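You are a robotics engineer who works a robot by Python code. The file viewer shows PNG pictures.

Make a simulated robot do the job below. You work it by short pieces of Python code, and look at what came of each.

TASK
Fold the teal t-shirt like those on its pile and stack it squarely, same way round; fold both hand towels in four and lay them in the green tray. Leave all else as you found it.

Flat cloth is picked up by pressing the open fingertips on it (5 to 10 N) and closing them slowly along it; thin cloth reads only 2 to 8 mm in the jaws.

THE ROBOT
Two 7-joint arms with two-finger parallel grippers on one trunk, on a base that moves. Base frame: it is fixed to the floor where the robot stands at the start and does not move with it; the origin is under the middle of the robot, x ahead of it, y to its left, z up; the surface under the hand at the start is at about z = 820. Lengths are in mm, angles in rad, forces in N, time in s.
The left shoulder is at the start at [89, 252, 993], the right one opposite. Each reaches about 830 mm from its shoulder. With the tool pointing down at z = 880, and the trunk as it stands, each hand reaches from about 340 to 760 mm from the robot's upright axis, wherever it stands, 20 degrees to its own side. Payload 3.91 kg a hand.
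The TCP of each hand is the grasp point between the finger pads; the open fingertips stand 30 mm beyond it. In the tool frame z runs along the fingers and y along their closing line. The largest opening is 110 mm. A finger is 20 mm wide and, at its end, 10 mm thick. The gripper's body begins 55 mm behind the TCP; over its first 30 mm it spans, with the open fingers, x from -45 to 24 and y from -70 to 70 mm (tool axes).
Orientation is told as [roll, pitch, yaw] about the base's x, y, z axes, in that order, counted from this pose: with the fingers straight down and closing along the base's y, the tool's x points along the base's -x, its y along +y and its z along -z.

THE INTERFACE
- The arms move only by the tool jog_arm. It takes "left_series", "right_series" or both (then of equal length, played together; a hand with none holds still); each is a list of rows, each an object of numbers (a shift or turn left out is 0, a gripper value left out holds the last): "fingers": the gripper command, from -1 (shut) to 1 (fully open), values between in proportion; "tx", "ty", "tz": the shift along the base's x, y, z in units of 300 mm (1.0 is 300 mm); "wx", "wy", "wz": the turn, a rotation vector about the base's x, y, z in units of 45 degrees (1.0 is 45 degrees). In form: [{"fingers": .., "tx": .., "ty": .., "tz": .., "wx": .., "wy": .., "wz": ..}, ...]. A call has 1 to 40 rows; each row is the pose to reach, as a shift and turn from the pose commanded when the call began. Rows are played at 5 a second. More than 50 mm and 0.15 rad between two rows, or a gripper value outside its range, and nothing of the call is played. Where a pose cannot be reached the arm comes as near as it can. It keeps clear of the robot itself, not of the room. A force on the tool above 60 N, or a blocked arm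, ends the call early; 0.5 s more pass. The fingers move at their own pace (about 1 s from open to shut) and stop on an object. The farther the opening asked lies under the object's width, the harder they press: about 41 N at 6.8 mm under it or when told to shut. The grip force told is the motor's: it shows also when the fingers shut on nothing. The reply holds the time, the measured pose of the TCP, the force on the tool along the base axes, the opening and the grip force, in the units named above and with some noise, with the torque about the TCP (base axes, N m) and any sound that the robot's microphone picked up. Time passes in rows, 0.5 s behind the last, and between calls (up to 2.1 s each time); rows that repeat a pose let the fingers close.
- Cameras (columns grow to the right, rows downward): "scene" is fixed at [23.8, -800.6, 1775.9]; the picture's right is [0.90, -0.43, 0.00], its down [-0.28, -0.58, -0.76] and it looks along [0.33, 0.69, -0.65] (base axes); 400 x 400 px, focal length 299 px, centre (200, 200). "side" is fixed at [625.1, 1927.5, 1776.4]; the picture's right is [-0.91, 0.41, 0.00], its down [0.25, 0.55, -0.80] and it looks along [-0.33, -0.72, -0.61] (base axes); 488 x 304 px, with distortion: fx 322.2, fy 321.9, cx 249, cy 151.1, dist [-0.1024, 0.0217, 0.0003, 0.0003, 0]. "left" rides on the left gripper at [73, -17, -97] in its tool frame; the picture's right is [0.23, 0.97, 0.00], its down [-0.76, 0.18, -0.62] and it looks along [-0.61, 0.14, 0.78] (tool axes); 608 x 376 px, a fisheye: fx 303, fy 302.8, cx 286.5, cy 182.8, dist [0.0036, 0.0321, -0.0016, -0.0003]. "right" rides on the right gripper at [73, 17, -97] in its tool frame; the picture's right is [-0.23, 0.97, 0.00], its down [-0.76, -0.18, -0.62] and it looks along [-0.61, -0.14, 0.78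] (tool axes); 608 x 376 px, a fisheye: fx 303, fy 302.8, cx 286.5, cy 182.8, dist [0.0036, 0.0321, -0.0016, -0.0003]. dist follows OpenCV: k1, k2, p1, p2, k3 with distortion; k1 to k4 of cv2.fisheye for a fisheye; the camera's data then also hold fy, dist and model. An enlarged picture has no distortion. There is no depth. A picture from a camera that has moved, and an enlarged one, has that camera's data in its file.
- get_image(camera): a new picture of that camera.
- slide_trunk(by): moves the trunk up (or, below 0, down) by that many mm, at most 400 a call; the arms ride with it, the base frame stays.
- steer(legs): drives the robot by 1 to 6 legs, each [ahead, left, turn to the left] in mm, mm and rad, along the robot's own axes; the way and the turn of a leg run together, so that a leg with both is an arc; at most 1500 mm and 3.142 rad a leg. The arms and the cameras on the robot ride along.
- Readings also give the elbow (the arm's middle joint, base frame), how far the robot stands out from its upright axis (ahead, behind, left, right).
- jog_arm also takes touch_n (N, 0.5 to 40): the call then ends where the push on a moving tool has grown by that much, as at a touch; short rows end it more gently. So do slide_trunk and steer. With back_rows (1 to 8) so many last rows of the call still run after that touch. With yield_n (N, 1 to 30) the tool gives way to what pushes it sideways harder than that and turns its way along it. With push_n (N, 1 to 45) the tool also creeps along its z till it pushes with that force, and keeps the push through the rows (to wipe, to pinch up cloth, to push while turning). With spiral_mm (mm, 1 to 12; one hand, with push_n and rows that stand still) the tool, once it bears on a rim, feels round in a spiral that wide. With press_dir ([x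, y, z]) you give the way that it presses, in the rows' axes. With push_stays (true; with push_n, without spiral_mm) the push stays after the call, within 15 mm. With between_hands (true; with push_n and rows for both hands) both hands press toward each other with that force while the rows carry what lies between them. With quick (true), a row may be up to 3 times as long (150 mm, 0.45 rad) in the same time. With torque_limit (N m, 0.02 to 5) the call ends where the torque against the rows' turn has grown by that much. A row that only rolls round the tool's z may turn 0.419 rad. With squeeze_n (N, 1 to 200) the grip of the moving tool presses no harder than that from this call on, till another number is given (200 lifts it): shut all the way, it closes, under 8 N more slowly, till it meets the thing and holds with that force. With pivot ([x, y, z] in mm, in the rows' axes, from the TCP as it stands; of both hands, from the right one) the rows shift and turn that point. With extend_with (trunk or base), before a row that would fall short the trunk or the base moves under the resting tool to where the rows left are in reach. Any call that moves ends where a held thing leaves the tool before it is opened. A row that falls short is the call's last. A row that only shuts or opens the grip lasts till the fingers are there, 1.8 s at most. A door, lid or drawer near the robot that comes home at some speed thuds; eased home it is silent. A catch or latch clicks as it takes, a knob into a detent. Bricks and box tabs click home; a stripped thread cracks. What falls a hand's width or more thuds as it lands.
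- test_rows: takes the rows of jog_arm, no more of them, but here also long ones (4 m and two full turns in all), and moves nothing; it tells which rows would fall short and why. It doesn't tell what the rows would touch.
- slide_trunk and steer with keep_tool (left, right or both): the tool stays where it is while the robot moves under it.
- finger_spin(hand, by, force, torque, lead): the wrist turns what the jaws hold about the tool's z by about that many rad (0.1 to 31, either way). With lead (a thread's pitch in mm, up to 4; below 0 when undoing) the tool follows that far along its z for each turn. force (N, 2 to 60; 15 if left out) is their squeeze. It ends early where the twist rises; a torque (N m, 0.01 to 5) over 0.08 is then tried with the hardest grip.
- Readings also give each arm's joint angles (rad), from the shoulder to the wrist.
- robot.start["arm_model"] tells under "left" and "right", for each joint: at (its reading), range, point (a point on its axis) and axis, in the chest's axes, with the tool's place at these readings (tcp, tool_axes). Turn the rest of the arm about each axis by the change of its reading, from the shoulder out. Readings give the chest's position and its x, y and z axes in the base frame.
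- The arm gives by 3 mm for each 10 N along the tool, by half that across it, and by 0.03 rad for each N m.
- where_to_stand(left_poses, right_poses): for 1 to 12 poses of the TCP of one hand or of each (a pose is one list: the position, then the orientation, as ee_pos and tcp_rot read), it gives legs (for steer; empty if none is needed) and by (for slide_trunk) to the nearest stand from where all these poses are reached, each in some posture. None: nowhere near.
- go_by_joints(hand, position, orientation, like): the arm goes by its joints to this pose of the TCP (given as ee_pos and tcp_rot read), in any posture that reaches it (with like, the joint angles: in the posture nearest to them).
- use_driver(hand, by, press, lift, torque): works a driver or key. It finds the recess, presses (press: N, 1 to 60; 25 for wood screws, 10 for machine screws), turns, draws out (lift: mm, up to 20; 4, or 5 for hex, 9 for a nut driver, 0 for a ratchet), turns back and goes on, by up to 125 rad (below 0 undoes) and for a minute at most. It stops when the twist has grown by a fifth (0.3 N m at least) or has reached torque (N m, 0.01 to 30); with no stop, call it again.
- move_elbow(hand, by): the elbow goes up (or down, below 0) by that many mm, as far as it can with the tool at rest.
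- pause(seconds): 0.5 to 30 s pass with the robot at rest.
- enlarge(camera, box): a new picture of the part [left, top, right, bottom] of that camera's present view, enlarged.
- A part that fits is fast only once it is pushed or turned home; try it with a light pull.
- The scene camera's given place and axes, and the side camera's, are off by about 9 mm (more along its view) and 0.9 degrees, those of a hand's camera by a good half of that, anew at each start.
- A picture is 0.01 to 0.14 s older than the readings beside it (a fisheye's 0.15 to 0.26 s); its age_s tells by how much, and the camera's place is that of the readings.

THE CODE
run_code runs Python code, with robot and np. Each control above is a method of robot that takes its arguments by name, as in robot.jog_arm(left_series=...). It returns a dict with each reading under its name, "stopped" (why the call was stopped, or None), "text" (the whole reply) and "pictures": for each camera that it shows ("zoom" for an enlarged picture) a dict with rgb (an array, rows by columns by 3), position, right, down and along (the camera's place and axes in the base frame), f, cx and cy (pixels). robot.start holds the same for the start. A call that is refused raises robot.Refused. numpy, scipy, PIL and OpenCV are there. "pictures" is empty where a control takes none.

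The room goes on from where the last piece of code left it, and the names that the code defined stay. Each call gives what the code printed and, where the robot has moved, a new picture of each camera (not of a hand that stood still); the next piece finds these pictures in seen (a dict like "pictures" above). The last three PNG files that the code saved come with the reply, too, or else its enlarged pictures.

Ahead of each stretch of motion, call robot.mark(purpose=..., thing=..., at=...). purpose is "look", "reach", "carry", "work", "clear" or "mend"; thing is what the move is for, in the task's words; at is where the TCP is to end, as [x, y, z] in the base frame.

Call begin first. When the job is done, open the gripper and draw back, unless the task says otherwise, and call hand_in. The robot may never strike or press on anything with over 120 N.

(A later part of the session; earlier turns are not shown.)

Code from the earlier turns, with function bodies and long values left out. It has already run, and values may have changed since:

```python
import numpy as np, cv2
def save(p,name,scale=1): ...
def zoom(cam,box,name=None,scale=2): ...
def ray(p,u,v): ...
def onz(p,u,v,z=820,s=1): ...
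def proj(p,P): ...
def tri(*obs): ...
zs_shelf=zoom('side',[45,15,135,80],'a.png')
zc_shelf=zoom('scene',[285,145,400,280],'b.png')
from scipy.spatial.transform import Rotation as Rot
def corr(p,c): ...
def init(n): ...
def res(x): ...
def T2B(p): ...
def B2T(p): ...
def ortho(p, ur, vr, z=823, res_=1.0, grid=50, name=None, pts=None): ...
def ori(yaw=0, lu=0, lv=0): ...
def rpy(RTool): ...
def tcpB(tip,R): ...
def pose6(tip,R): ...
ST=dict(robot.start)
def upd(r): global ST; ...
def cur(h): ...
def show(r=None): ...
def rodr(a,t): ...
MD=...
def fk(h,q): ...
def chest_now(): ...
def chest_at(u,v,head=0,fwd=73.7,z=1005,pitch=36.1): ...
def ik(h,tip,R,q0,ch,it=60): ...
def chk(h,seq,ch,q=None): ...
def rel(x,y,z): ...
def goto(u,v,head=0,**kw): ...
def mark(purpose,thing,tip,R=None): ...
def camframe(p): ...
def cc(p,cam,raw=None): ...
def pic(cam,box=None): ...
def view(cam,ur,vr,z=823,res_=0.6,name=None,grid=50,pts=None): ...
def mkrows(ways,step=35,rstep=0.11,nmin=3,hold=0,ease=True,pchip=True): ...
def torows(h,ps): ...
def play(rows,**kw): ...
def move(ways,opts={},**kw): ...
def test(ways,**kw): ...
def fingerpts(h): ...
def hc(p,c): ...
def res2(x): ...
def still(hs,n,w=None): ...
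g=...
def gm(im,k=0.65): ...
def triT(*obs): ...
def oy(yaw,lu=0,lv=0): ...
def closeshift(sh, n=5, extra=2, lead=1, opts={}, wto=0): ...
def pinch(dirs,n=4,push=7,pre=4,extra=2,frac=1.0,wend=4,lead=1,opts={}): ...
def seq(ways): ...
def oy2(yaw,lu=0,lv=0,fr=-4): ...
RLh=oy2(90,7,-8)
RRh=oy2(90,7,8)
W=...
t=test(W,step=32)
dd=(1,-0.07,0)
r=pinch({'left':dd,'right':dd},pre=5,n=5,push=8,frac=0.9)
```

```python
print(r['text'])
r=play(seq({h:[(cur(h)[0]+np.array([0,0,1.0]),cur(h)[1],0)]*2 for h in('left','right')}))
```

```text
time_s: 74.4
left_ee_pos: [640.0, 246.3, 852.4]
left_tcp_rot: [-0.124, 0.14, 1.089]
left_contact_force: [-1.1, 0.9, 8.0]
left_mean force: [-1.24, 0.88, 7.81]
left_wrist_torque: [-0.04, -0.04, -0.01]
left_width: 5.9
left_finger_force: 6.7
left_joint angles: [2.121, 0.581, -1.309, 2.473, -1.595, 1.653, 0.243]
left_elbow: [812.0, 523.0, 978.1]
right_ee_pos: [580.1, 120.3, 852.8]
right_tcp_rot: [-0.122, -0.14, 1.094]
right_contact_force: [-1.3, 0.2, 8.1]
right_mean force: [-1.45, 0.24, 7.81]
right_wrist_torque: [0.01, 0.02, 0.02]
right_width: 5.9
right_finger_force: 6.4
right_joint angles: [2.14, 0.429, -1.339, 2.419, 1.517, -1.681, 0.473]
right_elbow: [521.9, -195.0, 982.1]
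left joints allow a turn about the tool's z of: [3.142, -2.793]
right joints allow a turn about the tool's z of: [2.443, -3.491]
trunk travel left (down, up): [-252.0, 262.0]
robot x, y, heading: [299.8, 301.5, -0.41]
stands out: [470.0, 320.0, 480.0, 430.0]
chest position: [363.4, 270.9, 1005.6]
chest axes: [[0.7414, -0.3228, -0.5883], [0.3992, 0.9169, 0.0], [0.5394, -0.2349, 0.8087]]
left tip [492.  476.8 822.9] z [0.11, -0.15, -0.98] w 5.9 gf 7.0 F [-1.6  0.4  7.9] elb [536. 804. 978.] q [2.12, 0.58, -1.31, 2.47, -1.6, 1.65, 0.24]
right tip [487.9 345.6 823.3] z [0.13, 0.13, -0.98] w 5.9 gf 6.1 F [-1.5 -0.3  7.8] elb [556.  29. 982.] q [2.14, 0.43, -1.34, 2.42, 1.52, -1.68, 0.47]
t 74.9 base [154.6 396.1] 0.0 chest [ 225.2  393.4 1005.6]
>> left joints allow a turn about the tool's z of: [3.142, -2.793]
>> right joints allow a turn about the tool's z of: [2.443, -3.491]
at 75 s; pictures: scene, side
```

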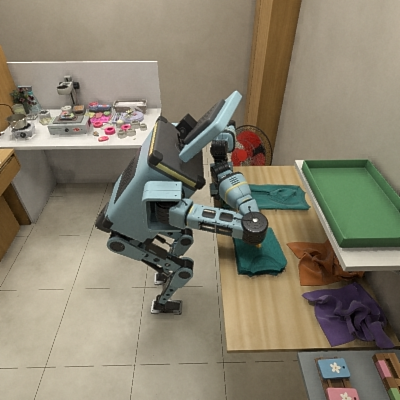

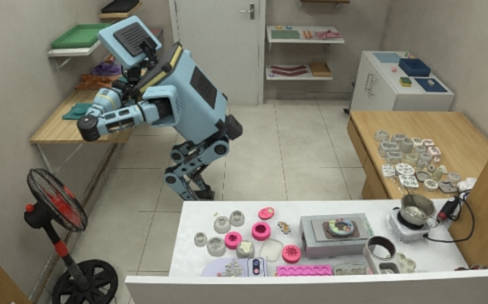

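```python
mark('work','teal t-shirt (fold the hem up to the collar)',(865,451,845),oy2(90,5,-8))
W={'left':[((510,475.5,858),oy2(90,10,-8),0)],'right':[((506,344.5,858),oy2(90,10,8),0)]}
r=move(W,step=15)
save(g(pic('left',[150,20,420,230])),'a.png',1.5); save(g(pic('right',[150,20,420,230])),'b.png',1.5)
```

```text
left tip [510.8 475.3 855.9] z [0.16, -0.15, -0.98] w 5.6 gf 4.9 F [-0.3 -0.1  0.1] elb [538. 801. 999.] q [2.18, 0.57, -1.25, 2.42, -1.54, 1.69, 0.22]
right tip [507.6 343.6 855.3] z [0.18, 0.12, -0.98] w 4.0 gf 40.9 F [0.3 0.3 0.3] elb [ 557.   30. 1004.] q [2.21, 0.43, -1.28, 2.37, 1.57, -1.72, 0.44]
t 76.2 base [154.6 396.1] 0.0 chest [ 225.9  393.7 1005.4]
>> left joints allow a turn about the tool's z of: [3.142, -2.793]
>> right joints allow a turn about the tool's z of: [2.443, -3.316]
at 76 s; pictures: scene, right, left, side, a.png, b.png
```

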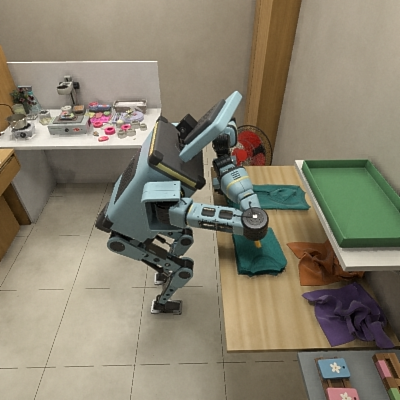

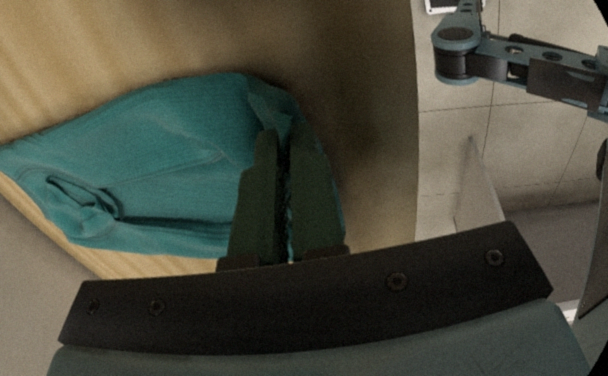

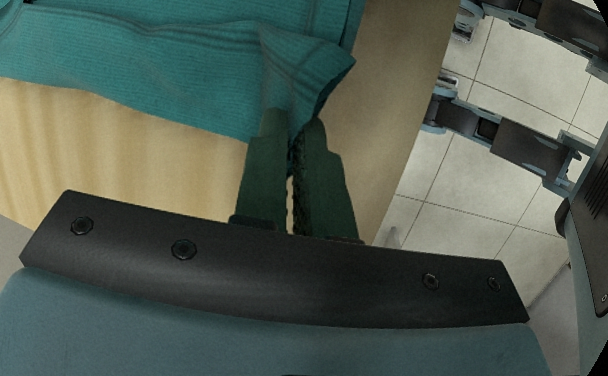

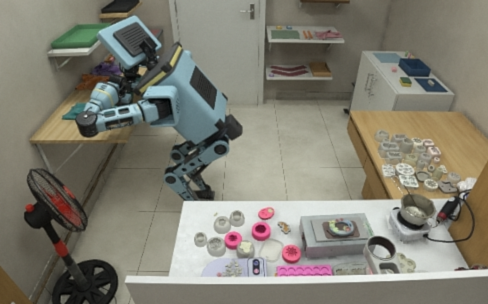

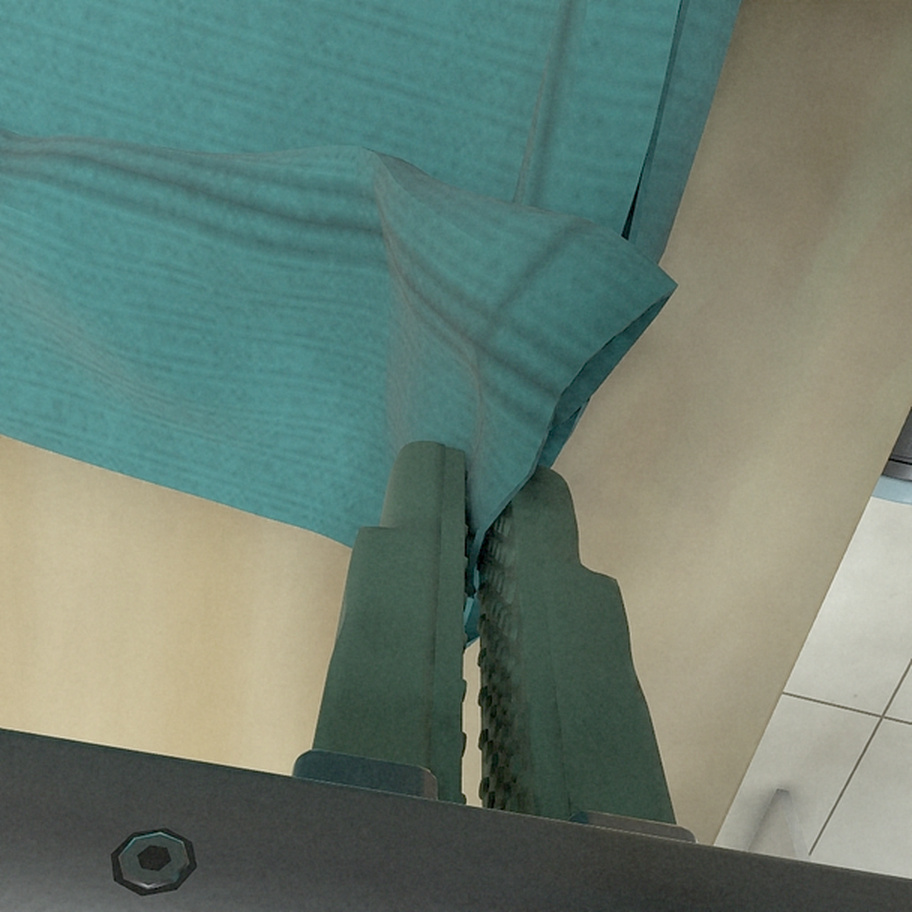

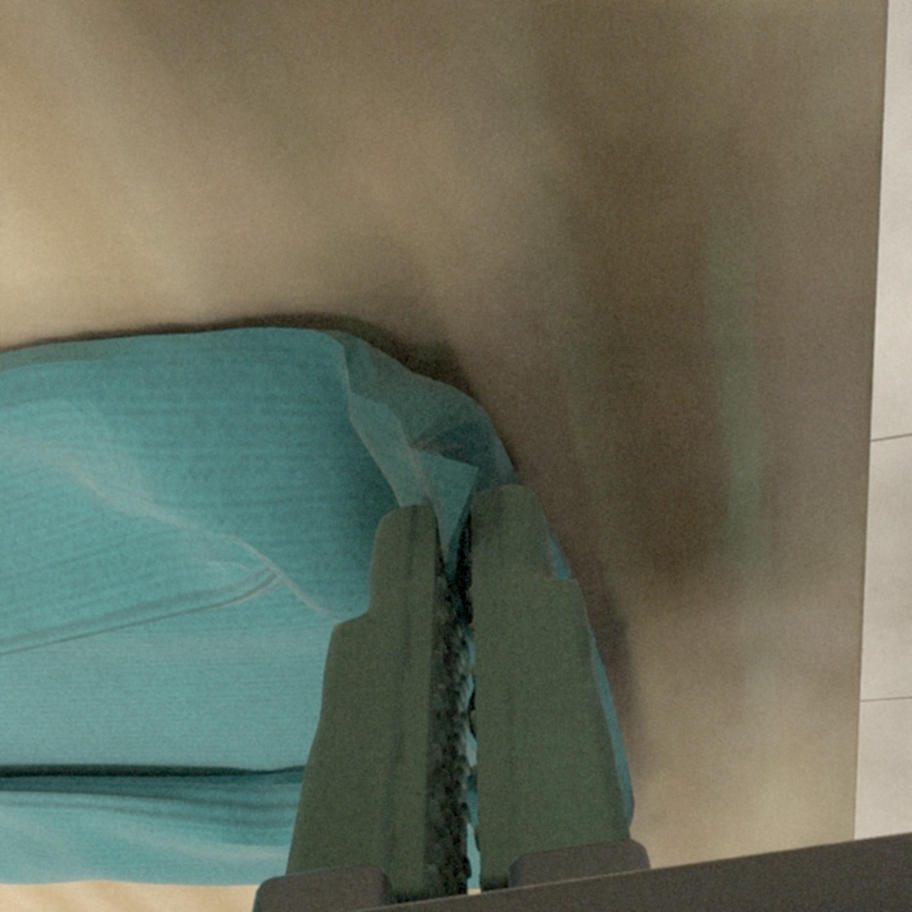

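```python
W={'left':[((560,472,905),oy2(90,10,-8),0),((636,467,965),oy2(90,4,-8),0)],'right':[((554,341,905),oy2(90,10,8),0),((628,336,965),oy2(90,4,8),0)]}
t=test(W,step=28)
if 'every row' in t['text']:
    r=move(W,step=28)
    if ST['left_width']>1.5 and ST['right_width']>1.5:
        r=goto(230,391,0); show(r)
    save(pic('side',[55,65,150,145]),'a.png',2); save(pic('scene',[215,130,325,290]),'b.png',2)
```

```text
8 rows: every row is in reach
left tip [635.8 466.6 964.6] z [0.06, -0.14, -0.99] w 5.6 gf 4.7 F [-0.2 -0.4  0. ] elb [ 539.  775. 1074.] q [2.44, 0.48, -1.29, 1.78, -1.3, 1.75, -0.27]
right tip [627.9 336.1 965.5] z [0.08, 0.13, -0.99] w 4.0 gf 41.0 F [ 0.1 -0.2  0. ] elb [ 544.   24. 1076.] q [2.44, 0.44, -1.28, 1.8, 1.82, -1.75, -0.07]
t 78.3 base [154.6 396.1] 0.0 chest [ 225.7  393.5 1005.9]
>> left joints allow a turn about the tool's z of: [2.793, -3.491]
>> right joints allow a turn about the tool's z of: [3.142, -2.967]
leg [75.36, -5.08, -0.0]
left tip [710.7 461.6 964.7] z [0.06, -0.14, -0.99] w 5.6 gf 4.8 F [ 0.  -0.1 -0.1] elb [ 615.  770. 1074.] q [2.44, 0.48, -1.29, 1.78, -1.3, 1.75, -0.26]
right tip [702.7 330.6 965.6] z [0.08, 0.13, -0.99] w 4.0 gf 41.1 F [-0.1  0.3 -0.1] elb [ 620.   20. 1076.] q [2.44, 0.44, -1.28, 1.8, 1.82, -1.75, -0.07]
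t 79.9 base [227.  391.9] 0.2 chest [ 300.9  388.2 1005.9]
at 80 s; pictures: scene, right, left, side, a.png, b.png
```

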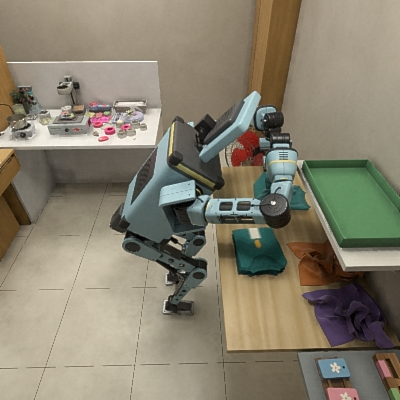

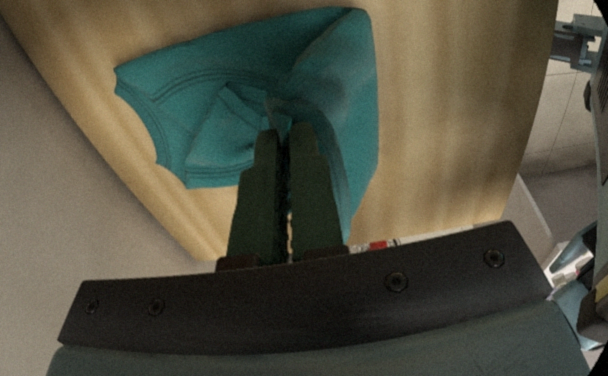

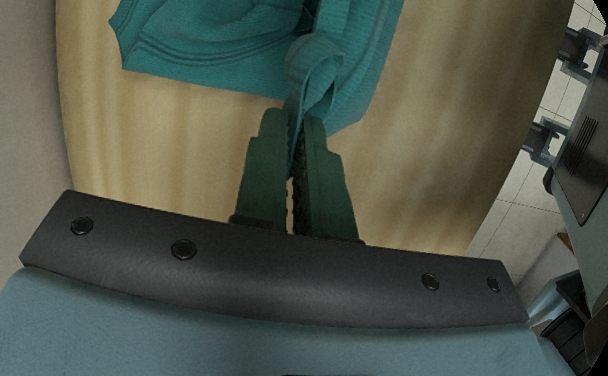

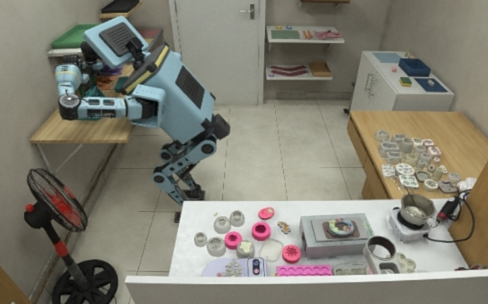

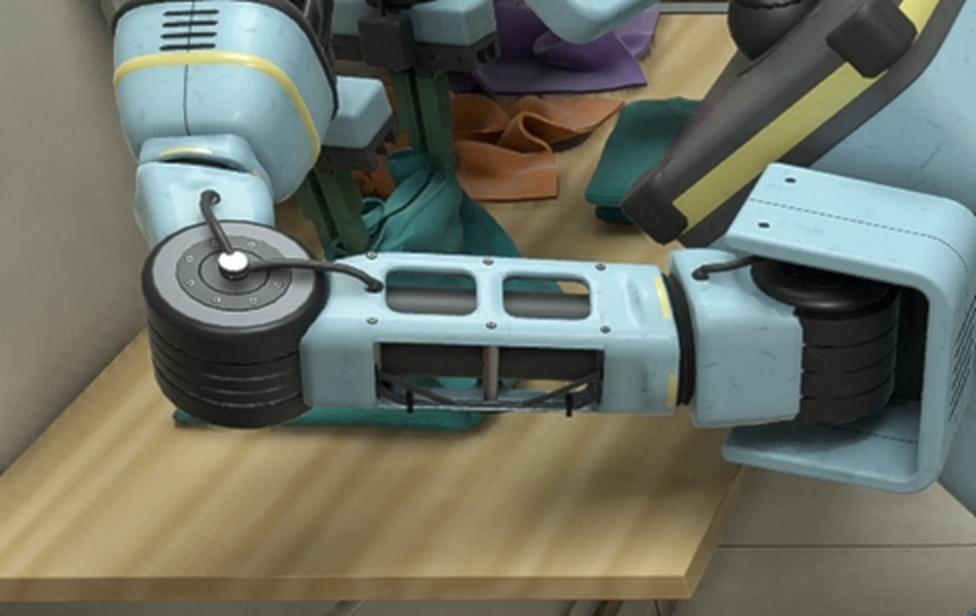

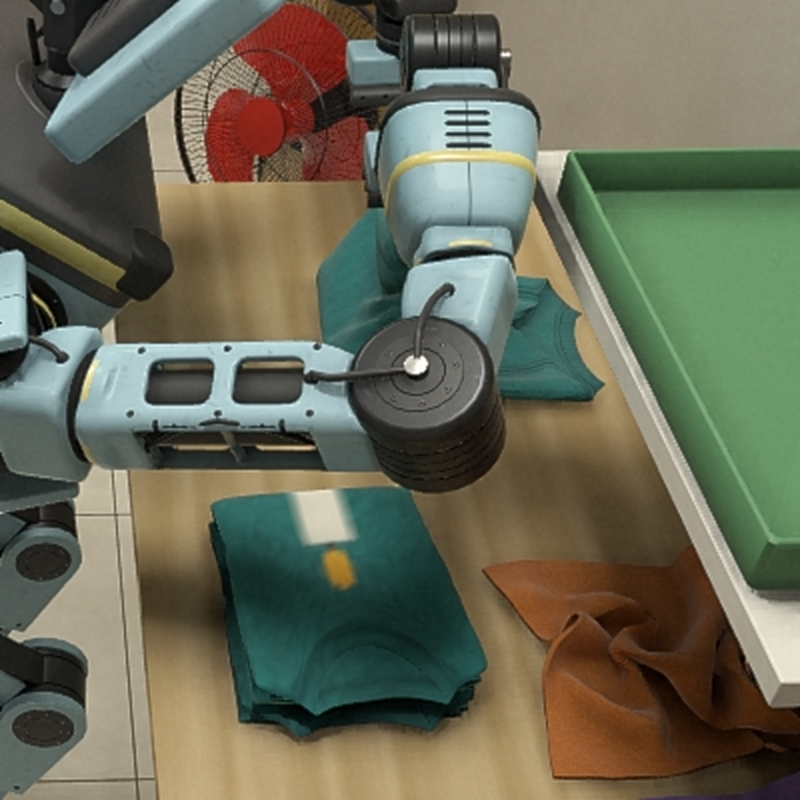

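```python
zz=cc(zs_shelf,'side')
def onplane(p,u,v,ax,val,s=1):
    o,d=ray(p,u/s,v/s); o=B2T(o); d=B2T(d); return o+d*(val-o[ax])/d[ax]
b0=onplane(zz,205,520,0,970,2); print('bracket foot',b0,'top',onplane(zz,348,392,1,b0[1],2),'low',onplane(zz,208,495,1,b0[1],2),'underside',onplane(zz,481,385,0,731.7,2))
now=pic('scene',[285,145,400,280]); print('tray corner now',B2T(onz(now,470,553,1178,2)), 'image diff',np.abs(now['rgb'][200:330,200:400].astype(float)-zc_shelf['rgb'][200:330,200:400]).mean())
BOX={'shelf':((731,-257,1117),(985,242,1139)),'tray':((737,-196,1139),(975,181,1179)),'wall':((981,-2000,0),(1100,2000,3000)),'table':((435,-325,795),(985,672,819))}
def dbox(P,b):
    lo,hi=np.array(b[0]),np.array(b[1]); d=np.maximum(np.maximum(lo-P,P-hi),0); return np.linalg.norm(d,axis=-1)
def dseg(P,a,b):
    a=np.array(a,float);b=np.array(b,float); t=np.clip((P-a)@(b-a)/((b-a)@(b-a)),0,1); return np.linalg.norm(P-(a+t[...,None]*(b-a)),axis=-1)
def spheres(h,tip,R,pts):
    S=[]; sh,el,wr=pts[1],pts[3],pts[5]; tcp=np.array(tip)-30*R[:,2]
    for s in np.linspace(0.3,1,5): S.append((sh+(el-sh)*s,55,'upper'))
    S.append((el,68,'elbow'))
    for s,r_ in((0.2,50),(0.35,56),(0.5,63),(0.62,66),(0.75,62),(0.88,50),(1,52)): S.append((el+(wr-el)*s,r_,'fore'))
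    S.append((tcp-135*R[:,2],45,'wrist'))
    for y in(-48,0,48):
        for x in(-22,2):
            for z in(-75,-100): S.append((tcp+R@np.array([x,y,z]),24,'body'))
    S.append((tcp+R@np.array([73,-17 if h=='left' else 17,-100]),24,'cam'))
    return S
def clear(S,skip=()):
    P=np.array([s[0] for s in S]); r_=np.array([s[1] for s in S]); best=(1e9,'')
    D={k:dbox(P,b) for k,b in BOX.items() if k not in skip}
    for v in(BV,-14-BV): D['bracket%d'%v]=dseg(P,(810,v,1117),(965,v,1015))-12
    for k,d in D.items():
        i=np.argmin(d-r_)
        if d[i]-r_[i]<best[0]: best=(d[i]-r_[i],S[i][2]+'-'+k)
    return best
BV=float(b0[1])
def sim(ways,ch=None,q=None,every=1,skip=(),ps=None,**kw):
    ch=chest_now() if ch is None else ch
    if ps is None: rows,ps=mkrows(ways,**kw)
    q=dict(q) if q else {h:np.array(ST[h+'_joint angles']) for h in ps}
    for i in range(len(next(iter(ps.values())))):
        line='';SS={}
        for h in ps:
            t,R,w=ps[h][i]; q[h],ep,er,pts=ik(h,t,R,q[h],ch,it=25); SS[h]=spheres(h,t,R,pts); c_=clear(SS[h],skip)
            line+=' | %s %s err %.0f/%.0f elb %s clr %.0f %s'%(h[0],np.round(t).astype(int),ep,er,pts[3].round().astype(int),c_[0],c_[1])
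        if len(SS)==2:
            m=min((np.linalg.norm(a[0]-b[0])-a[1]-b[1],a[2]+'/'+b[2]) for a in SS['left'] for b in SS['right']); line+=' | arms %.0f %s'%m
        if i%every==0 or i==len(ps[h])-1: print(line)
    return q
t,R,w=cur('right'); c_,Rc=chest_now(); pts=c_+fk('right',ST['right_joint angles'])[2]@Rc.T; print('now',clear(spheres('right',t,R,pts)))
W={'left':[((745,459,925),oy2(90,20,-14),0),((800,456,875),oy2(90,18,-20),0),((840,453,848),oy2(90,5,-24),0),((850,452,840),oy2(90,-9,-26),0)],
   'right':[((737,328,925),oy2(90,22,2),0),((791,324,875),oy2(90,20,-5),0),((830,321,848),oy2(90,5,-9),0),((840,321,840),oy2(90,-9,-11),0)]}
sim(W,step=22); t=test(W,step=22)
```

```text
bracket foot [ 970.   207.5 1011. ] top [ 840.6  207.5 1100.8] low [ 961.2  207.5 1029. ] underside [ 731.7  243.  1118.5]
tray corner now [ 737.7 -195.3 1178. ] image diff 1.5157051282051281
now (np.float64(2.2038784338719495), 'fore-shelf')
 | l [713 461 962] err 0/0 elb [ 604  779 1095] clr 144 cam-shelf | r [705 330 963] err 0/0 elb [ 610   14 1098] clr 10 fore-shelf | arms 28 cam/body
 | l [720 461 953] err 0/0 elb [ 602  789 1087] clr 149 cam-shelf | r [712 330 953] err 0/0 elb [ 609   13 1100] clr 19 fore-shelf | arms 29 cam/body
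 | l [730 460 941] err 0/0 elb [ 601  799 1073] clr 147 upper-table | r [723 329 941] err 0/0 elb [ 611   16 1099] clr 27 fore-shelf | arms 30 cam/body
 | l [742 459 928] err 0/0 elb [ 601  805 1058] clr 143 upper-table | r [734 328 928] err 0/0 elb [ 614   21 1096] clr 27 fore-shelf | arms 31 cam/body
 | l [755 458 915] err 0/0 elb [ 602  808 1044] clr 139 upper-table | r [747 327 915] err 0/0 elb [ 617   28 1093] clr 17 fore-shelf | arms 30 cam/body
 | l [770 458 901] err 0/0 elb [ 603  809 1032] clr 130 body-table | r [762 326 901] err 0/0 elb [ 621   35 1088] clr 8 fore-shelf | arms 30 cam/body
 | l [786 457 887] err 0/0 elb [ 605  808 1020] clr 116 body-table | r [777 325 887] err 0/0 elb [ 626   43 1083] clr 0 fore-shelf | arms 30 cam/body
 | l [801 456 874] err 0/0 elb [ 607  805 1010] clr 104 body-table | r [792 324 874] err 0/0 elb [ 630   52 1077] clr -6 fore-shelf | arms 31 cam/body
 | l [818 455 862] err 0/0 elb [ 612  796 1001] clr 95 body-table | r [809 323 862] err 0/0 elb [ 634   66 1072] clr -15 fore-shelf | arms 30 cam/wrist
 | l [834 453 852] err 0/0 elb [620 780 997] clr 86 body-wall | r [824 321 852] err 0/0 elb [ 639   87 1068] clr -15 fore-shelf | arms 29 cam/wrist
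 | l [843 453 846] err 0/0 elb [628 764 997] clr 67 body-wall | r [833 321 846] err 0/0 elb [ 642  109 1065] clr -10 fore-shelf | arms 27 cam/wrist
 | l [848 452 842] err 0/0 elb [ 634  745 1000] clr 50 body-wall | r [838 321 842] err 0/0 elb [ 644  132 1061] clr -5 fore-shelf | arms 25 cam/wrist
 | l [850 452 840] err 0/0 elb [ 639  729 1005] clr 38 body-wall | r [840 321 840] err 0/0 elb [ 645  151 1057] clr -0 fore-shelf | arms 23 cam/wrist
 | l [850 452 840] err 0/0 elb [ 641  723 1009] clr 34 body-wall | r [840 321 840] err 0/0 elb [ 645  157 1056] clr 2 fore-shelf | arms 23 cam/wrist
14 rows: every row is in reach
at 80 s; pictures: scene, side, 228_zoom.png
```

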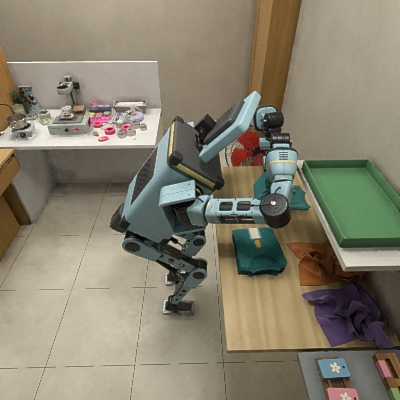

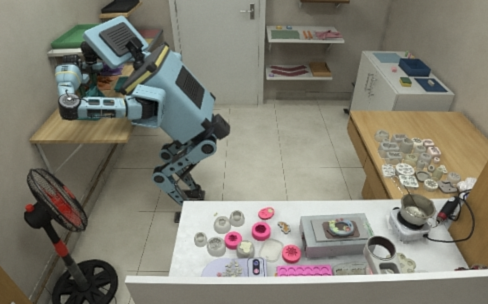

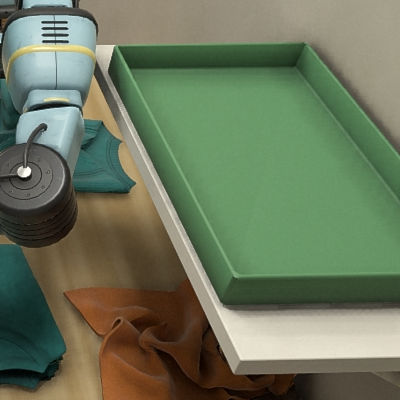

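```python
def ik(h,tip,R,q0,ch,it=60,gain=0.0,elbz=None):
    c,Rc=ch; tt=Rc.T@(np.asarray(tip,float)-30*R[:,2]-c); Rt=Rc.T@R; q=np.array(q0,float); rg=MD[h]['rg']; mid=rg.mean(1); hw=(rg[:,1]-rg[:,0])/2
    for k in range(it):
        t,Rr,pts,axs=fk(h,q)
        e=np.concatenate([(tt-t)/300,Rot.from_matrix(Rt@Rr.T).as_rotvec()])
        J=np.vstack([np.cross(axs,t-pts).T/300,axs.T])
        Ji=J.T@np.linalg.inv(J@J.T+1e-4*np.eye(6))
        s=(q-mid)/hw
        gq=-(gain*s**7+0.5*np.sign(s)*np.maximum(np.abs(s)-0.95,0))*(k<it-8)
        if elbz is not None and k<it-8:
            Je=np.zeros(7); Je[:3]=(np.cross(axs[:3],pts[3]-pts[:3])@Rc.T)[:,2]/300; gq=gq+2*Je*(elbz-(c+Rc@pts[3])[2])/300
        dq=Ji@e+(np.eye(7)-Ji@J)@gq
        dq*=min(1,0.3/max(np.abs(dq).max(),1e-9))
        q=np.clip(q+dq,rg[:,0],rg[:,1])
    t,Rr,pts,axs=fk(h,q)
    return q,np.linalg.norm(tt-t),np.degrees(np.linalg.norm(Rot.from_matrix(Rt@Rr.T).as_rotvec())),c+pts@Rc.T
ch0=chest_at(152.2,393.5)
q=[2.21,0.43,-1.28,2.37,1.57,-1.72,0.44]
for s in np.linspace(0,1,8): q,ep,er,pts=ik('right',np.array([507.6,343.6,855])*(1-s)+s*np.array([628,336,965.5]),oy2(90,10-6*s,8),q,ch0,it=15)
print(q.round(2).tolist(),pts[3],'robot: [2.44, 0.44, -1.28, 1.8, 1.82, -1.75, -0.07] elb 544 24 1076')
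sim(W,step=22)
```

```text
[2.35, 0.41, -1.16, 1.8, 1.76, -1.85, -0.05] [ 553.1   33.8 1050.7] robot: [2.44, 0.44, -1.28, 1.8, 1.82, -1.75, -0.07] elb 544 24 1076
 | l [713 461 962] err 0/0 elb [ 613  774 1072] clr 144 cam-shelf | r [705 330 963] err 0/0 elb [ 619   19 1077] clr 6 fore-shelf | arms 28 cam/body
 | l [720 461 953] err 0/0 elb [ 610  785 1066] clr 144 upper-table | r [712 330 953] err 0/0 elb [ 618   18 1078] clr 16 fore-shelf | arms 29 cam/body
 | l [730 460 941] err 0/0 elb [ 606  796 1057] clr 142 upper-table | r [723 329 941] err 0/0 elb [ 618   19 1079] clr 25 fore-shelf | arms 30 cam/body
 | l [742 459 928] err 0/0 elb [ 605  803 1046] clr 139 upper-table | r [734 328 928] err 0/0 elb [ 621   23 1076] clr 25 fore-shelf | arms 31 cam/body
 | l [755 458 915] err 0/0 elb [ 605  806 1035] clr 136 upper-table | r [747 327 915] err 0/0 elb [ 624   29 1071] clr 16 fore-shelf | arms 30 cam/body
 | l [770 458 901] err 0/0 elb [ 605  807 1023] clr 130 body-table | r [762 326 901] err 0/0 elb [ 628   36 1065] clr 8 fore-shelf | arms 30 cam/body
 | l [786 457 887] err 0/0 elb [ 606  806 1012] clr 116 body-table | r [777 325 887] err 0/0 elb [ 631   44 1060] clr 2 fore-shelf | arms 30 cam/body
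 | l [801 456 874] err 0/0 elb [ 608  804 1003] clr 104 body-table | r [792 324 874] err 0/0 elb [ 635   52 1054] clr -2 fore-shelf | arms 31 cam/body
 | l [818 455 862] err 0/0 elb [613 795 994] clr 95 body-table | r [809 323 862] err 0/0 elb [ 639   65 1048] clr -8 fore-shelf | arms 30 cam/wrist
 | l [834 453 852] err 0/0 elb [621 779 988] clr 86 body-wall | r [824 321 852] err 0/0 elb [ 644   86 1042] clr -5 fore-shelf | arms 29 cam/wrist
 | l [843 453 846] err 0/0 elb [628 762 985] clr 67 body-wall | r [833 321 846] err 0/0 elb [ 647  107 1037] clr 1 fore-shelf | arms 27 cam/wrist
 | l [848 452 842] err 0/0 elb [635 743 984] clr 50 body-wall | r [838 321 842] err 0/0 elb [ 649  129 1032] clr 9 fore-shelf | arms 25 cam/wrist
 | l [850 452 840] err 0/0 elb [640 726 984] clr 38 body-wall | r [840 321 840] err 0/0 elb [ 649  148 1029] clr 13 fore-shelf | arms 23 cam/wrist
 | l [850 452 840] err 0/0 elb [642 719 985] clr 34 body-wall | r [840 321 840] err 0/0 elb [ 649  154 1029] clr 15 fore-shelf | arms 23 cam/wrist
at 80 s; pictures: none, as the robot has not moved
```

```python
rows,ps=mkrows(W,step=22)
for v0 in(480,520):
    print('base v',v0); ch=chest_at(227,v0); q={}
    for h in('left','right'):
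        t,R,w=cur(h); qq=ST[h+'_joint angles']
        for s in np.linspace(0,1,6): qq=ik(h,t,R,qq,chest_at(227,390+(v0-390)*s),it=15)[0]
        q[h]=qq
    sim(None,ch=ch,q=q,ps=ps,every=2)
print('low elbow')
t,R,w=cur('right'); qq,ep,er,pts=ik('right',*ps['right'][3][:2],ST['right_joint angles'],chest_now(),it=80,elbz=990); print(qq.round(2).tolist(),pts[3])
sim(None,q={'right':qq},ps={'right':ps['right'][3:]},every=2)
```

```text
base v 480
 | l [713 461 962] err 0/0 elb [ 634  784 1085] clr 144 cam-shelf | r [705 330 963] err 0/0 elb [ 582   36 1060] clr 14 fore-shelf | arms 28 cam/body
 | l [730 460 941] err 0/0 elb [ 633  805 1075] clr 156 cam-shelf | r [723 329 941] err 0/0 elb [ 580   32 1056] clr 35 fore-shelf | arms 30 cam/body
 | l [755 458 915] err 0/0 elb [ 635  817 1052] clr 145 body-table | r [747 327 915] err 0/0 elb [ 588   41 1048] clr 26 fore-shelf | arms 30 cam/body
 | l [786 457 887] err 0/0 elb [ 637  820 1028] clr 116 body-table | r [777 325 887] err 0/0 elb [ 600   56 1038] clr 12 fore-shelf | arms 30 cam/body
 | l [818 455 862] err 0/0 elb [ 641  813 1006] clr 95 body-table | r [809 323 862] err 0/0 elb [ 613   79 1030] clr 3 fore-shelf | arms 30 cam/wrist
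 | l [843 453 846] err 0/0 elb [647 781 992] clr 67 body-wall | r [833 321 846] err 0/0 elb [ 631  120 1025] clr 7 fore-shelf | arms 27 cam/wrist
 | l [850 452 840] err 0/0 elb [651 741 990] clr 38 body-wall | r [840 321 840] err 0/0 elb [ 642  156 1022] clr 17 fore-shelf | arms 23 cam/wrist
 | l [850 452 840] err 0/0 elb [651 734 991] clr 34 body-wall | r [840 321 840] err 0/0 elb [ 643  161 1023] clr 18 fore-shelf | arms 23 cam/wrist
base v 520
 | l [713 461 962] err 0/0 elb [ 636  786 1090] clr 144 cam-shelf | r [705 330 963] err 0/0 elb [ 561   48 1052] clr 19 fore-shelf | arms 28 cam/body
 | l [730 460 941] err 0/0 elb [ 637  807 1081] clr 156 cam-shelf | r [723 329 941] err 0/0 elb [ 557   42 1047] clr 41 fore-shelf | arms 30 cam/body
 | l [755 458 915] err 0/0 elb [ 641  819 1060] clr 145 body-table | r [747 327 915] err 0/0 elb [ 566   50 1038] clr 33 fore-shelf | arms 30 cam/body
 | l [786 457 887] err 0/0 elb [ 644  824 1035] clr 116 body-table | r [777 325 887] err 0/0 elb [ 580   65 1029] clr 18 fore-shelf | arms 30 cam/body
 | l [818 455 862] err 0/0 elb [ 648  817 1012] clr 95 body-table | r [809 323 862] err 0/0 elb [ 597   89 1022] clr 9 fore-shelf | arms 30 cam/wrist
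 | l [843 453 846] err 0/0 elb [651 784 996] clr 67 body-wall | r [833 321 846] err 0/0 elb [ 620  131 1020] clr 10 fore-shelf | arms 27 cam/wrist
 | l [850 452 840] err 0/0 elb [649 740 995] clr 38 body-wall | r [840 321 840] err 0/0 elb [ 634  166 1019] clr 20 fore-shelf | arms 23 cam/wrist
 | l [850 452 840] err 0/0 elb [649 732 996] clr 34 body-wall | r [840 321 840] err 0/0 elb [ 635  171 1021] clr 20 fore-shelf | arms 23 cam/wrist
low elbow
[2.16, 0.34, -1.08, 1.95, 1.29, -2.0, -0.04] [639.7  49.4 993.8]
 | r [734 328 928] err 0/0 elb [ 637   42 1011] clr 23 fore-shelf
 | r [762 326 901] err 0/0 elb [ 639   48 1006] clr 12 fore-shelf
 | r [792 324 874] err 0/0 elb [642  60 999] clr 11 fore-shelf
 | r [824 321 852] err 0/0 elb [648  92 997] clr 12 fore-shelf
 | r [838 321 842] err 0/0 elb [ 651  132 1005] clr 19 fore-shelf
 | r [840 321 840] err 0/0 elb [ 650  155 1016] clr 21 fore-shelf
at 80 s; pictures: none, as the robot has not moved
```

```python
W={'left':[((742,459,925),oy2(90,28,-18),0),((790,456,880),oy2(90,32,-27),0),((838,453,848),oy2(90,20,-33),0),((850,452,839),oy2(90,-8,-33),0)],
   'right':[((734,328,925),oy2(90,28,-2),0),((781,325,880),oy2(90,32,-11),0),((828,322,848),oy2(90,20,-17),0),((840,321,839),oy2(90,-8,-17),0)]}
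sim(W,step=22); t=test(W,step=22)
```

```text
| l [711 462 963] err 0/0 elb [ 613  774 1073] clr 144 cam-shelf | r [703 331 964] err 0/0 elb [ 619   19 1077] clr 7 fore-shelf | arms 28 cam/body
 | l [714 461 958] err 0/0 elb [ 608  786 1069] clr 145 upper-table | r [707 330 959] err 0/0 elb [ 618   19 1081] clr 19 fore-shelf | arms 28 cam/body
 | l [720 461 950] err 0/0 elb [ 603  798 1063] clr 144 upper-table | r [713 330 950] err 0/0 elb [ 617   21 1085] clr 31 fore-shelf | arms 29 cam/body
 | l [728 460 941] err 0/0 elb [ 599  809 1054] clr 142 upper-table | r [720 329 941] err 0/0 elb [ 618   25 1087] clr 37 fore-shelf | arms 29 cam/body
 | l [737 459 931] err 0/0 elb [ 596  818 1043] clr 139 upper-table | r [729 328 931] err 0/0 elb [ 621   31 1086] clr 38 fore-shelf | arms 30 cam/body
 | l [746 459 920] err 0/0 elb [ 593  825 1030] clr 135 body-table | r [738 328 920] err 0/0 elb [ 624   39 1084] clr 36 fore-shelf | arms 30 cam/body
 | l [760 458 907] err 0/0 elb [ 591  831 1016] clr 117 body-table | r [752 327 907] err 0/0 elb [ 627   46 1081] clr 32 fore-shelf | arms 30 cam/body
 | l [776 457 892] err 0/0 elb [ 588  835 1001] clr 99 body-table | r [767 326 892] err 0/0 elb [ 631   55 1075] clr 29 fore-shelf | arms 30 cam/body
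 | l [791 456 879] err 0/0 elb [587 838 989] clr 83 body-table | r [782 325 879] err 0/0 elb [ 634   63 1070] clr 26 fore-shelf | arms 30 cam/wrist
 | l [809 455 867] err 0/0 elb [587 837 979] clr 71 body-table | r [799 324 867] err 0/0 elb [ 638   73 1064] clr 20 fore-shelf | arms 30 cam/wrist
 | l [827 454 855] err 0/0 elb [591 831 973] clr 64 body-table | r [817 323 855] err 0/0 elb [ 641   87 1058] clr 15 fore-shelf | arms 30 cam/wrist
 | l [838 453 848] err 0/0 elb [597 821 970] clr 62 body-table | r [828 322 848] err 0/0 elb [ 644  100 1053] clr 12 fore-shelf | arms 30 cam/fore
 | l [842 453 845] err 0/0 elb [603 811 970] clr 64 body-table | r [832 322 845] err 0/0 elb [ 645  109 1049] clr 9 fore-shelf | arms 28 cam/fore
 | l [845 452 843] err 0/0 elb [610 799 969] clr 67 body-table | r [835 321 843] err 0/0 elb [ 647  121 1045] clr 8 fore-shelf | arms 26 cam/fore
 | l [848 452 841] err 0/0 elb [618 784 970] clr 65 body-wall | r [838 321 841] err 0/0 elb [ 648  135 1041] clr 11 fore-shelf | arms 25 cam/fore
 | l [849 452 839] err 0/0 elb [627 764 972] clr 50 body-wall | r [839 321 839] err 0/0 elb [ 648  153 1036] clr 16 fore-shelf | arms 23 cam/fore
 | l [850 452 839] err 0/0 elb [634 746 974] clr 39 body-wall | r [840 321 839] err 0/0 elb [ 647  169 1033] clr 21 fore-shelf | arms 22 cam/fore
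 | l [850 452 839] err 0/0 elb [636 739 975] clr 36 body-wall | r [840 321 839] err 0/0 elb [ 647  175 1033] clr 22 fore-shelf | arms 22 cam/fore
18 rows: every row is in reach
at 80 s; pictures: scene, side
```

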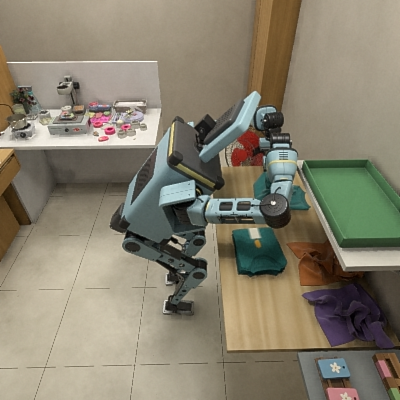

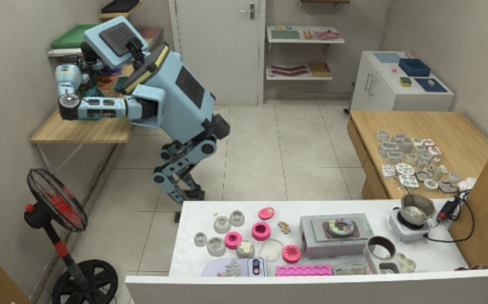

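```python
def nowclear():
    c_,Rc=chest_now(); SS={}
    for h in('left','right'):
        t,R,w=cur(h); pts=c_+fk(h,ST[h+'_joint angles'])[2]@Rc.T; SS[h]=spheres(h,t,R,pts); print(h,'clearance %.0f %s'%clear(SS[h]))
r=move({h:W[h][:2] for h in W},step=24); nowclear()
W2={h:W[h][2:] for h in W}; sim(W2,step=22)
save(pic('scene',[235,130,325,230]),'a.png',2)
```

```text
left tip [790.5 456.5 879.4] z [0.5, -0.42, -0.75] w 5.3 gf 4.4 F [-1.   0.1  0.5] elb [586. 838. 988.] q [2.15, 0.72, -1.35, 2.08, -1.96, 1.19, -0.1]
right tip [781.8 324.8 880.1] z [0.52, -0.2, -0.83] w 4.0 gf 40.9 F [ 0.8  0.1 -0.2] elb [ 634.   61. 1070.] q [2.44, 0.31, -1.62, 1.88, 1.24, -1.72, -0.03]
t 82.2 base [227.3 391.9] 0.2 chest [ 301.4  388.1 1005.9]
>> left joints allow a turn about the tool's z of: [2.967, -3.665]
>> right joints allow a turn about the tool's z of: [3.142, -2.967]
left clearance 83 body-table
right clearance 26 fore-shelf
 | l [796 456 876] err 0/0 elb [587 838 986] clr 80 body-table | r [787 325 877] err 0/0 elb [ 635   65 1069] clr 23 fore-shelf | arms 31 cam/wrist
 | l [811 455 866] err 0/0 elb [588 835 979] clr 72 body-table | r [801 324 867] err 0/0 elb [ 638   74 1064] clr 17 fore-shelf | arms 31 cam/wrist
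 | l [827 454 855] err 0/0 elb [592 829 972] clr 64 body-table | r [818 323 855] err 0/0 elb [ 642   88 1058] clr 14 fore-shelf | arms 30 cam/wrist
 | l [838 453 848] err 0/0 elb [597 821 968] clr 62 body-table | r [828 322 848] err 0/0 elb [ 644  100 1053] clr 12 fore-shelf | arms 30 cam/fore
 | l [842 453 845] err 0/0 elb [603 812 968] clr 64 body-table | r [832 322 845] err 0/0 elb [ 646  109 1049] clr 9 fore-shelf | arms 28 cam/fore
 | l [845 452 843] err 0/0 elb [610 799 968] clr 67 body-table | r [835 321 843] err 0/0 elb [ 647  121 1045] clr 9 fore-shelf | arms 26 cam/fore
 | l [848 452 841] err 0/0 elb [618 784 969] clr 65 body-wall | r [838 321 841] err 0/0 elb [ 648  136 1041] clr 12 fore-shelf | arms 24 cam/fore
 | l [849 452 839] err 0/0 elb [627 764 971] clr 50 body-wall | r [839 321 839] err 0/0 elb [ 649  153 1036] clr 17 fore-shelf | arms 23 cam/fore
 | l [850 452 839] err 0/0 elb [634 746 973] clr 39 body-wall | r [840 321 839] err 0/0 elb [ 648  169 1033] clr 21 fore-shelf | arms 22 cam/fore
 | l [850 452 839] err 0/0 elb [636 739 975] clr 36 body-wall | r [840 321 839] err 0/0 elb [ 647  175 1033] clr 22 fore-shelf | arms 22 cam/fore
at 82 s; pictures: scene, right, left, side, a.png
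```

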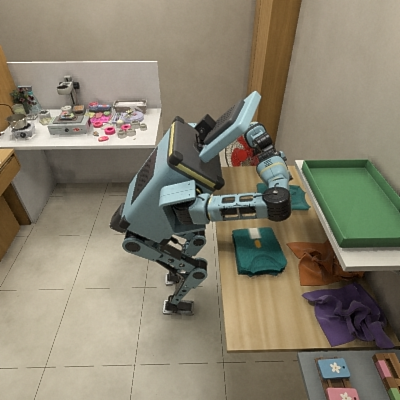

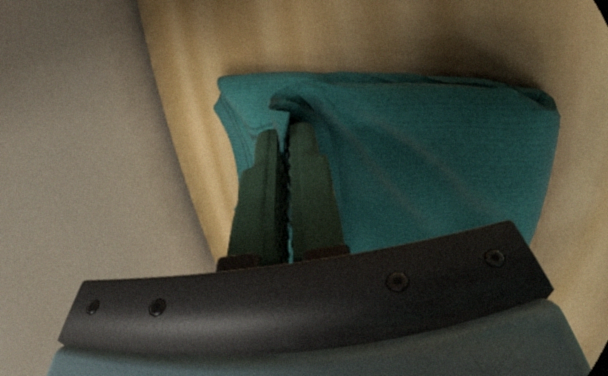

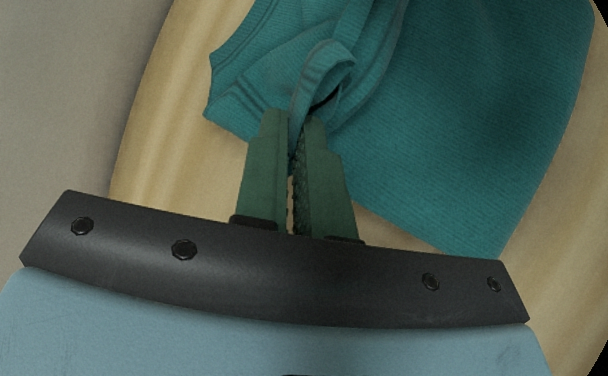

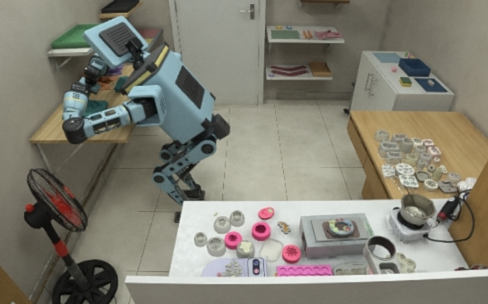

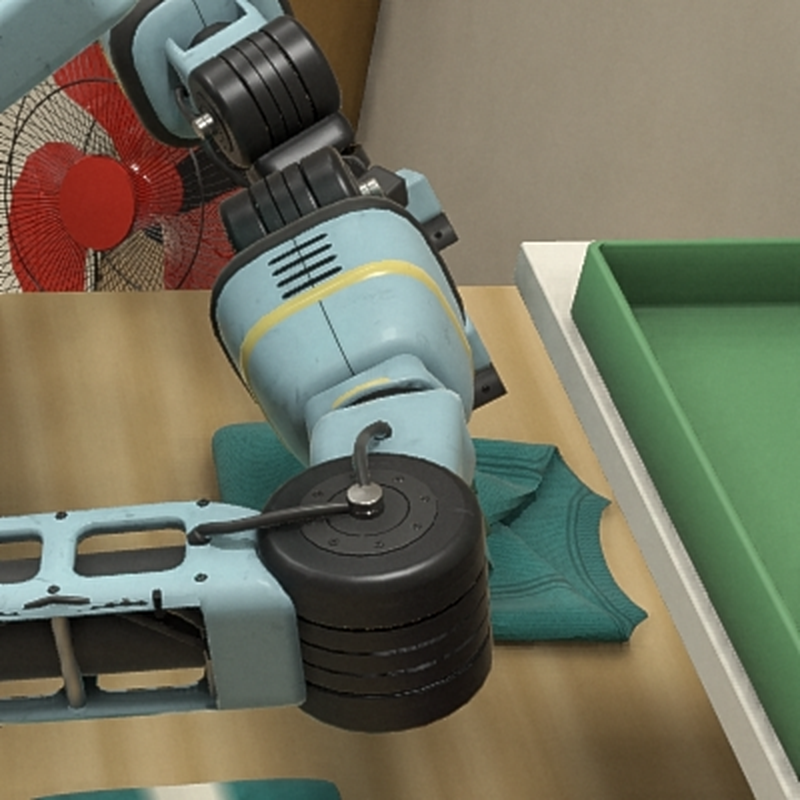

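```python
t,R,w=cur('right'); qq,ep,er,pts=ik('right',t,R,ST['right_joint angles'],chest_now(),it=120,elbz=1025); print(qq.round(2).tolist(),pts[3])
rows,ps=mkrows(W2,step=22); sim(None,q={'right':qq},ps={'right':ps['right']},every=2)
r=upd(robot.move_elbow(hand='right',by=-45)); show(r)
sim(W2,step=22,every=2); t=test(W2,step=22)
```

```text
[2.28, 0.31, -1.45, 1.88, 1.12, -1.87, -0.09] [ 642.1   63.2 1025. ]
 | r [787 325 877] err 0/0 elb [ 643   66 1024] clr 32 fore-shelf
 | r [818 323 855] err 0/0 elb [ 647   88 1018] clr 26 fore-shelf
 | r [832 322 845] err 0/0 elb [ 650  109 1015] clr 25 fore-shelf
 | r [838 321 841] err 0/0 elb [ 651  136 1016] clr 24 fore-shelf
 | r [840 321 839] err 0/0 elb [ 649  169 1024] clr 25 fore-shelf
 | r [840 321 839] err 0/0 elb [ 648  175 1027] clr 25 fore-shelf
left tip [790.5 456.5 879.2] z [0.5, -0.42, -0.76] w 5.3 gf 4.5 F [-0.7 -0.1  0.7] elb [587. 838. 989.] q [2.16, 0.72, -1.35, 2.08, -1.96, 1.18, -0.1]
right tip [781.1 324.8 879.6] z [0.51, -0.2, -0.83] w 4.0 gf 40.7 F [ 1.1 -0.3 -0.3] elb [ 641.   63. 1030.] q [2.3, 0.31, -1.47, 1.88, 1.14, -1.86, -0.08]
t 82.9 base [227.3 391.9] 0.2 chest [ 301.7  388.2 1005.5]
 | l [796 456 876] err 0/0 elb [587 838 986] clr 80 body-table | r [786 324 876] err 0/0 elb [ 642   65 1029] clr 31 fore-shelf | arms 31 cam/wrist
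 | l [827 454 855] err 0/0 elb [592 830 972] clr 64 body-table | r [818 323 855] err 0/0 elb [ 647   87 1023] clr 24 fore-shelf | arms 30 cam/wrist
 | l [842 453 845] err 0/0 elb [603 812 968] clr 64 body-table | r [832 322 845] err 0/0 elb [ 650  109 1019] clr 23 fore-shelf | arms 28 cam/fore
 | l [848 452 841] err 0/0 elb [618 784 969] clr 65 body-wall | r [838 321 841] err 0/0 elb [ 651  135 1018] clr 23 fore-shelf | arms 24 cam/fore
 | l [850 452 839] err 0/0 elb [634 746 973] clr 39 body-wall | r [840 321 839] err 0/0 elb [ 649  168 1024] clr 25 fore-shelf | arms 22 cam/fore
 | l [850 452 839] err 0/0 elb [636 740 975] clr 36 body-wall | r [840 321 839] err 0/0 elb [ 648  174 1027] clr 25 fore-shelf | arms 22 cam/fore
10 rows: every row is in reach
at 83 s; pictures: scene, side
```

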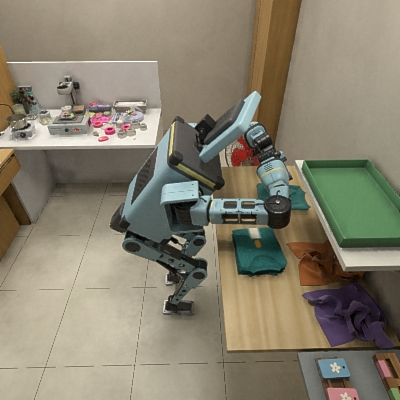

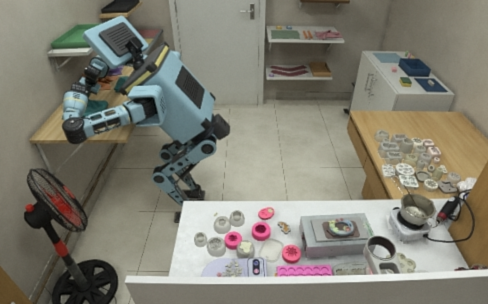

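```python
r=move(W2,step=22); nowclear()
view('side',(600,950),(240,540),z=832,res_=0.4,grid=20,name='a.png')
save(g(pic('left',[130,0,480,230])),'b.png',1.5); save(g(pic('right',[150,0,500,230])),'c.png',1.5)
```

```text
left tip [849.6 451.1 839.7] z [-0.17, -0.52, -0.83] w 5.3 gf 4.3 F [-0.4 -0.5  0.4] elb [636. 738. 973.] q [2.11, 0.38, -1.29, 1.11, -1.22, 1.52, -0.95]
right tip [840.1 320.7 839. ] z [-0.16, -0.28, -0.95] w 3.7 gf 41.5 F [-0.4  0.2 -0.4] elb [ 647.  174. 1036.] q [2.33, -0.03, -1.66, 0.81, 1.66, -1.91, -0.67]
t 85.5 base [227.3 391.9] 0.2 chest [ 301.5  388.2 1005.9]
>> left joints allow a turn about the tool's z of: [2.094, -4.363]
>> right joints allow a turn about the tool's z of: [3.665, -2.269]
left clearance 36 body-wall
right clearance 21 fore-shelf
at 85 s; pictures: scene, right, left, side, a.png, b.png, c.png
```

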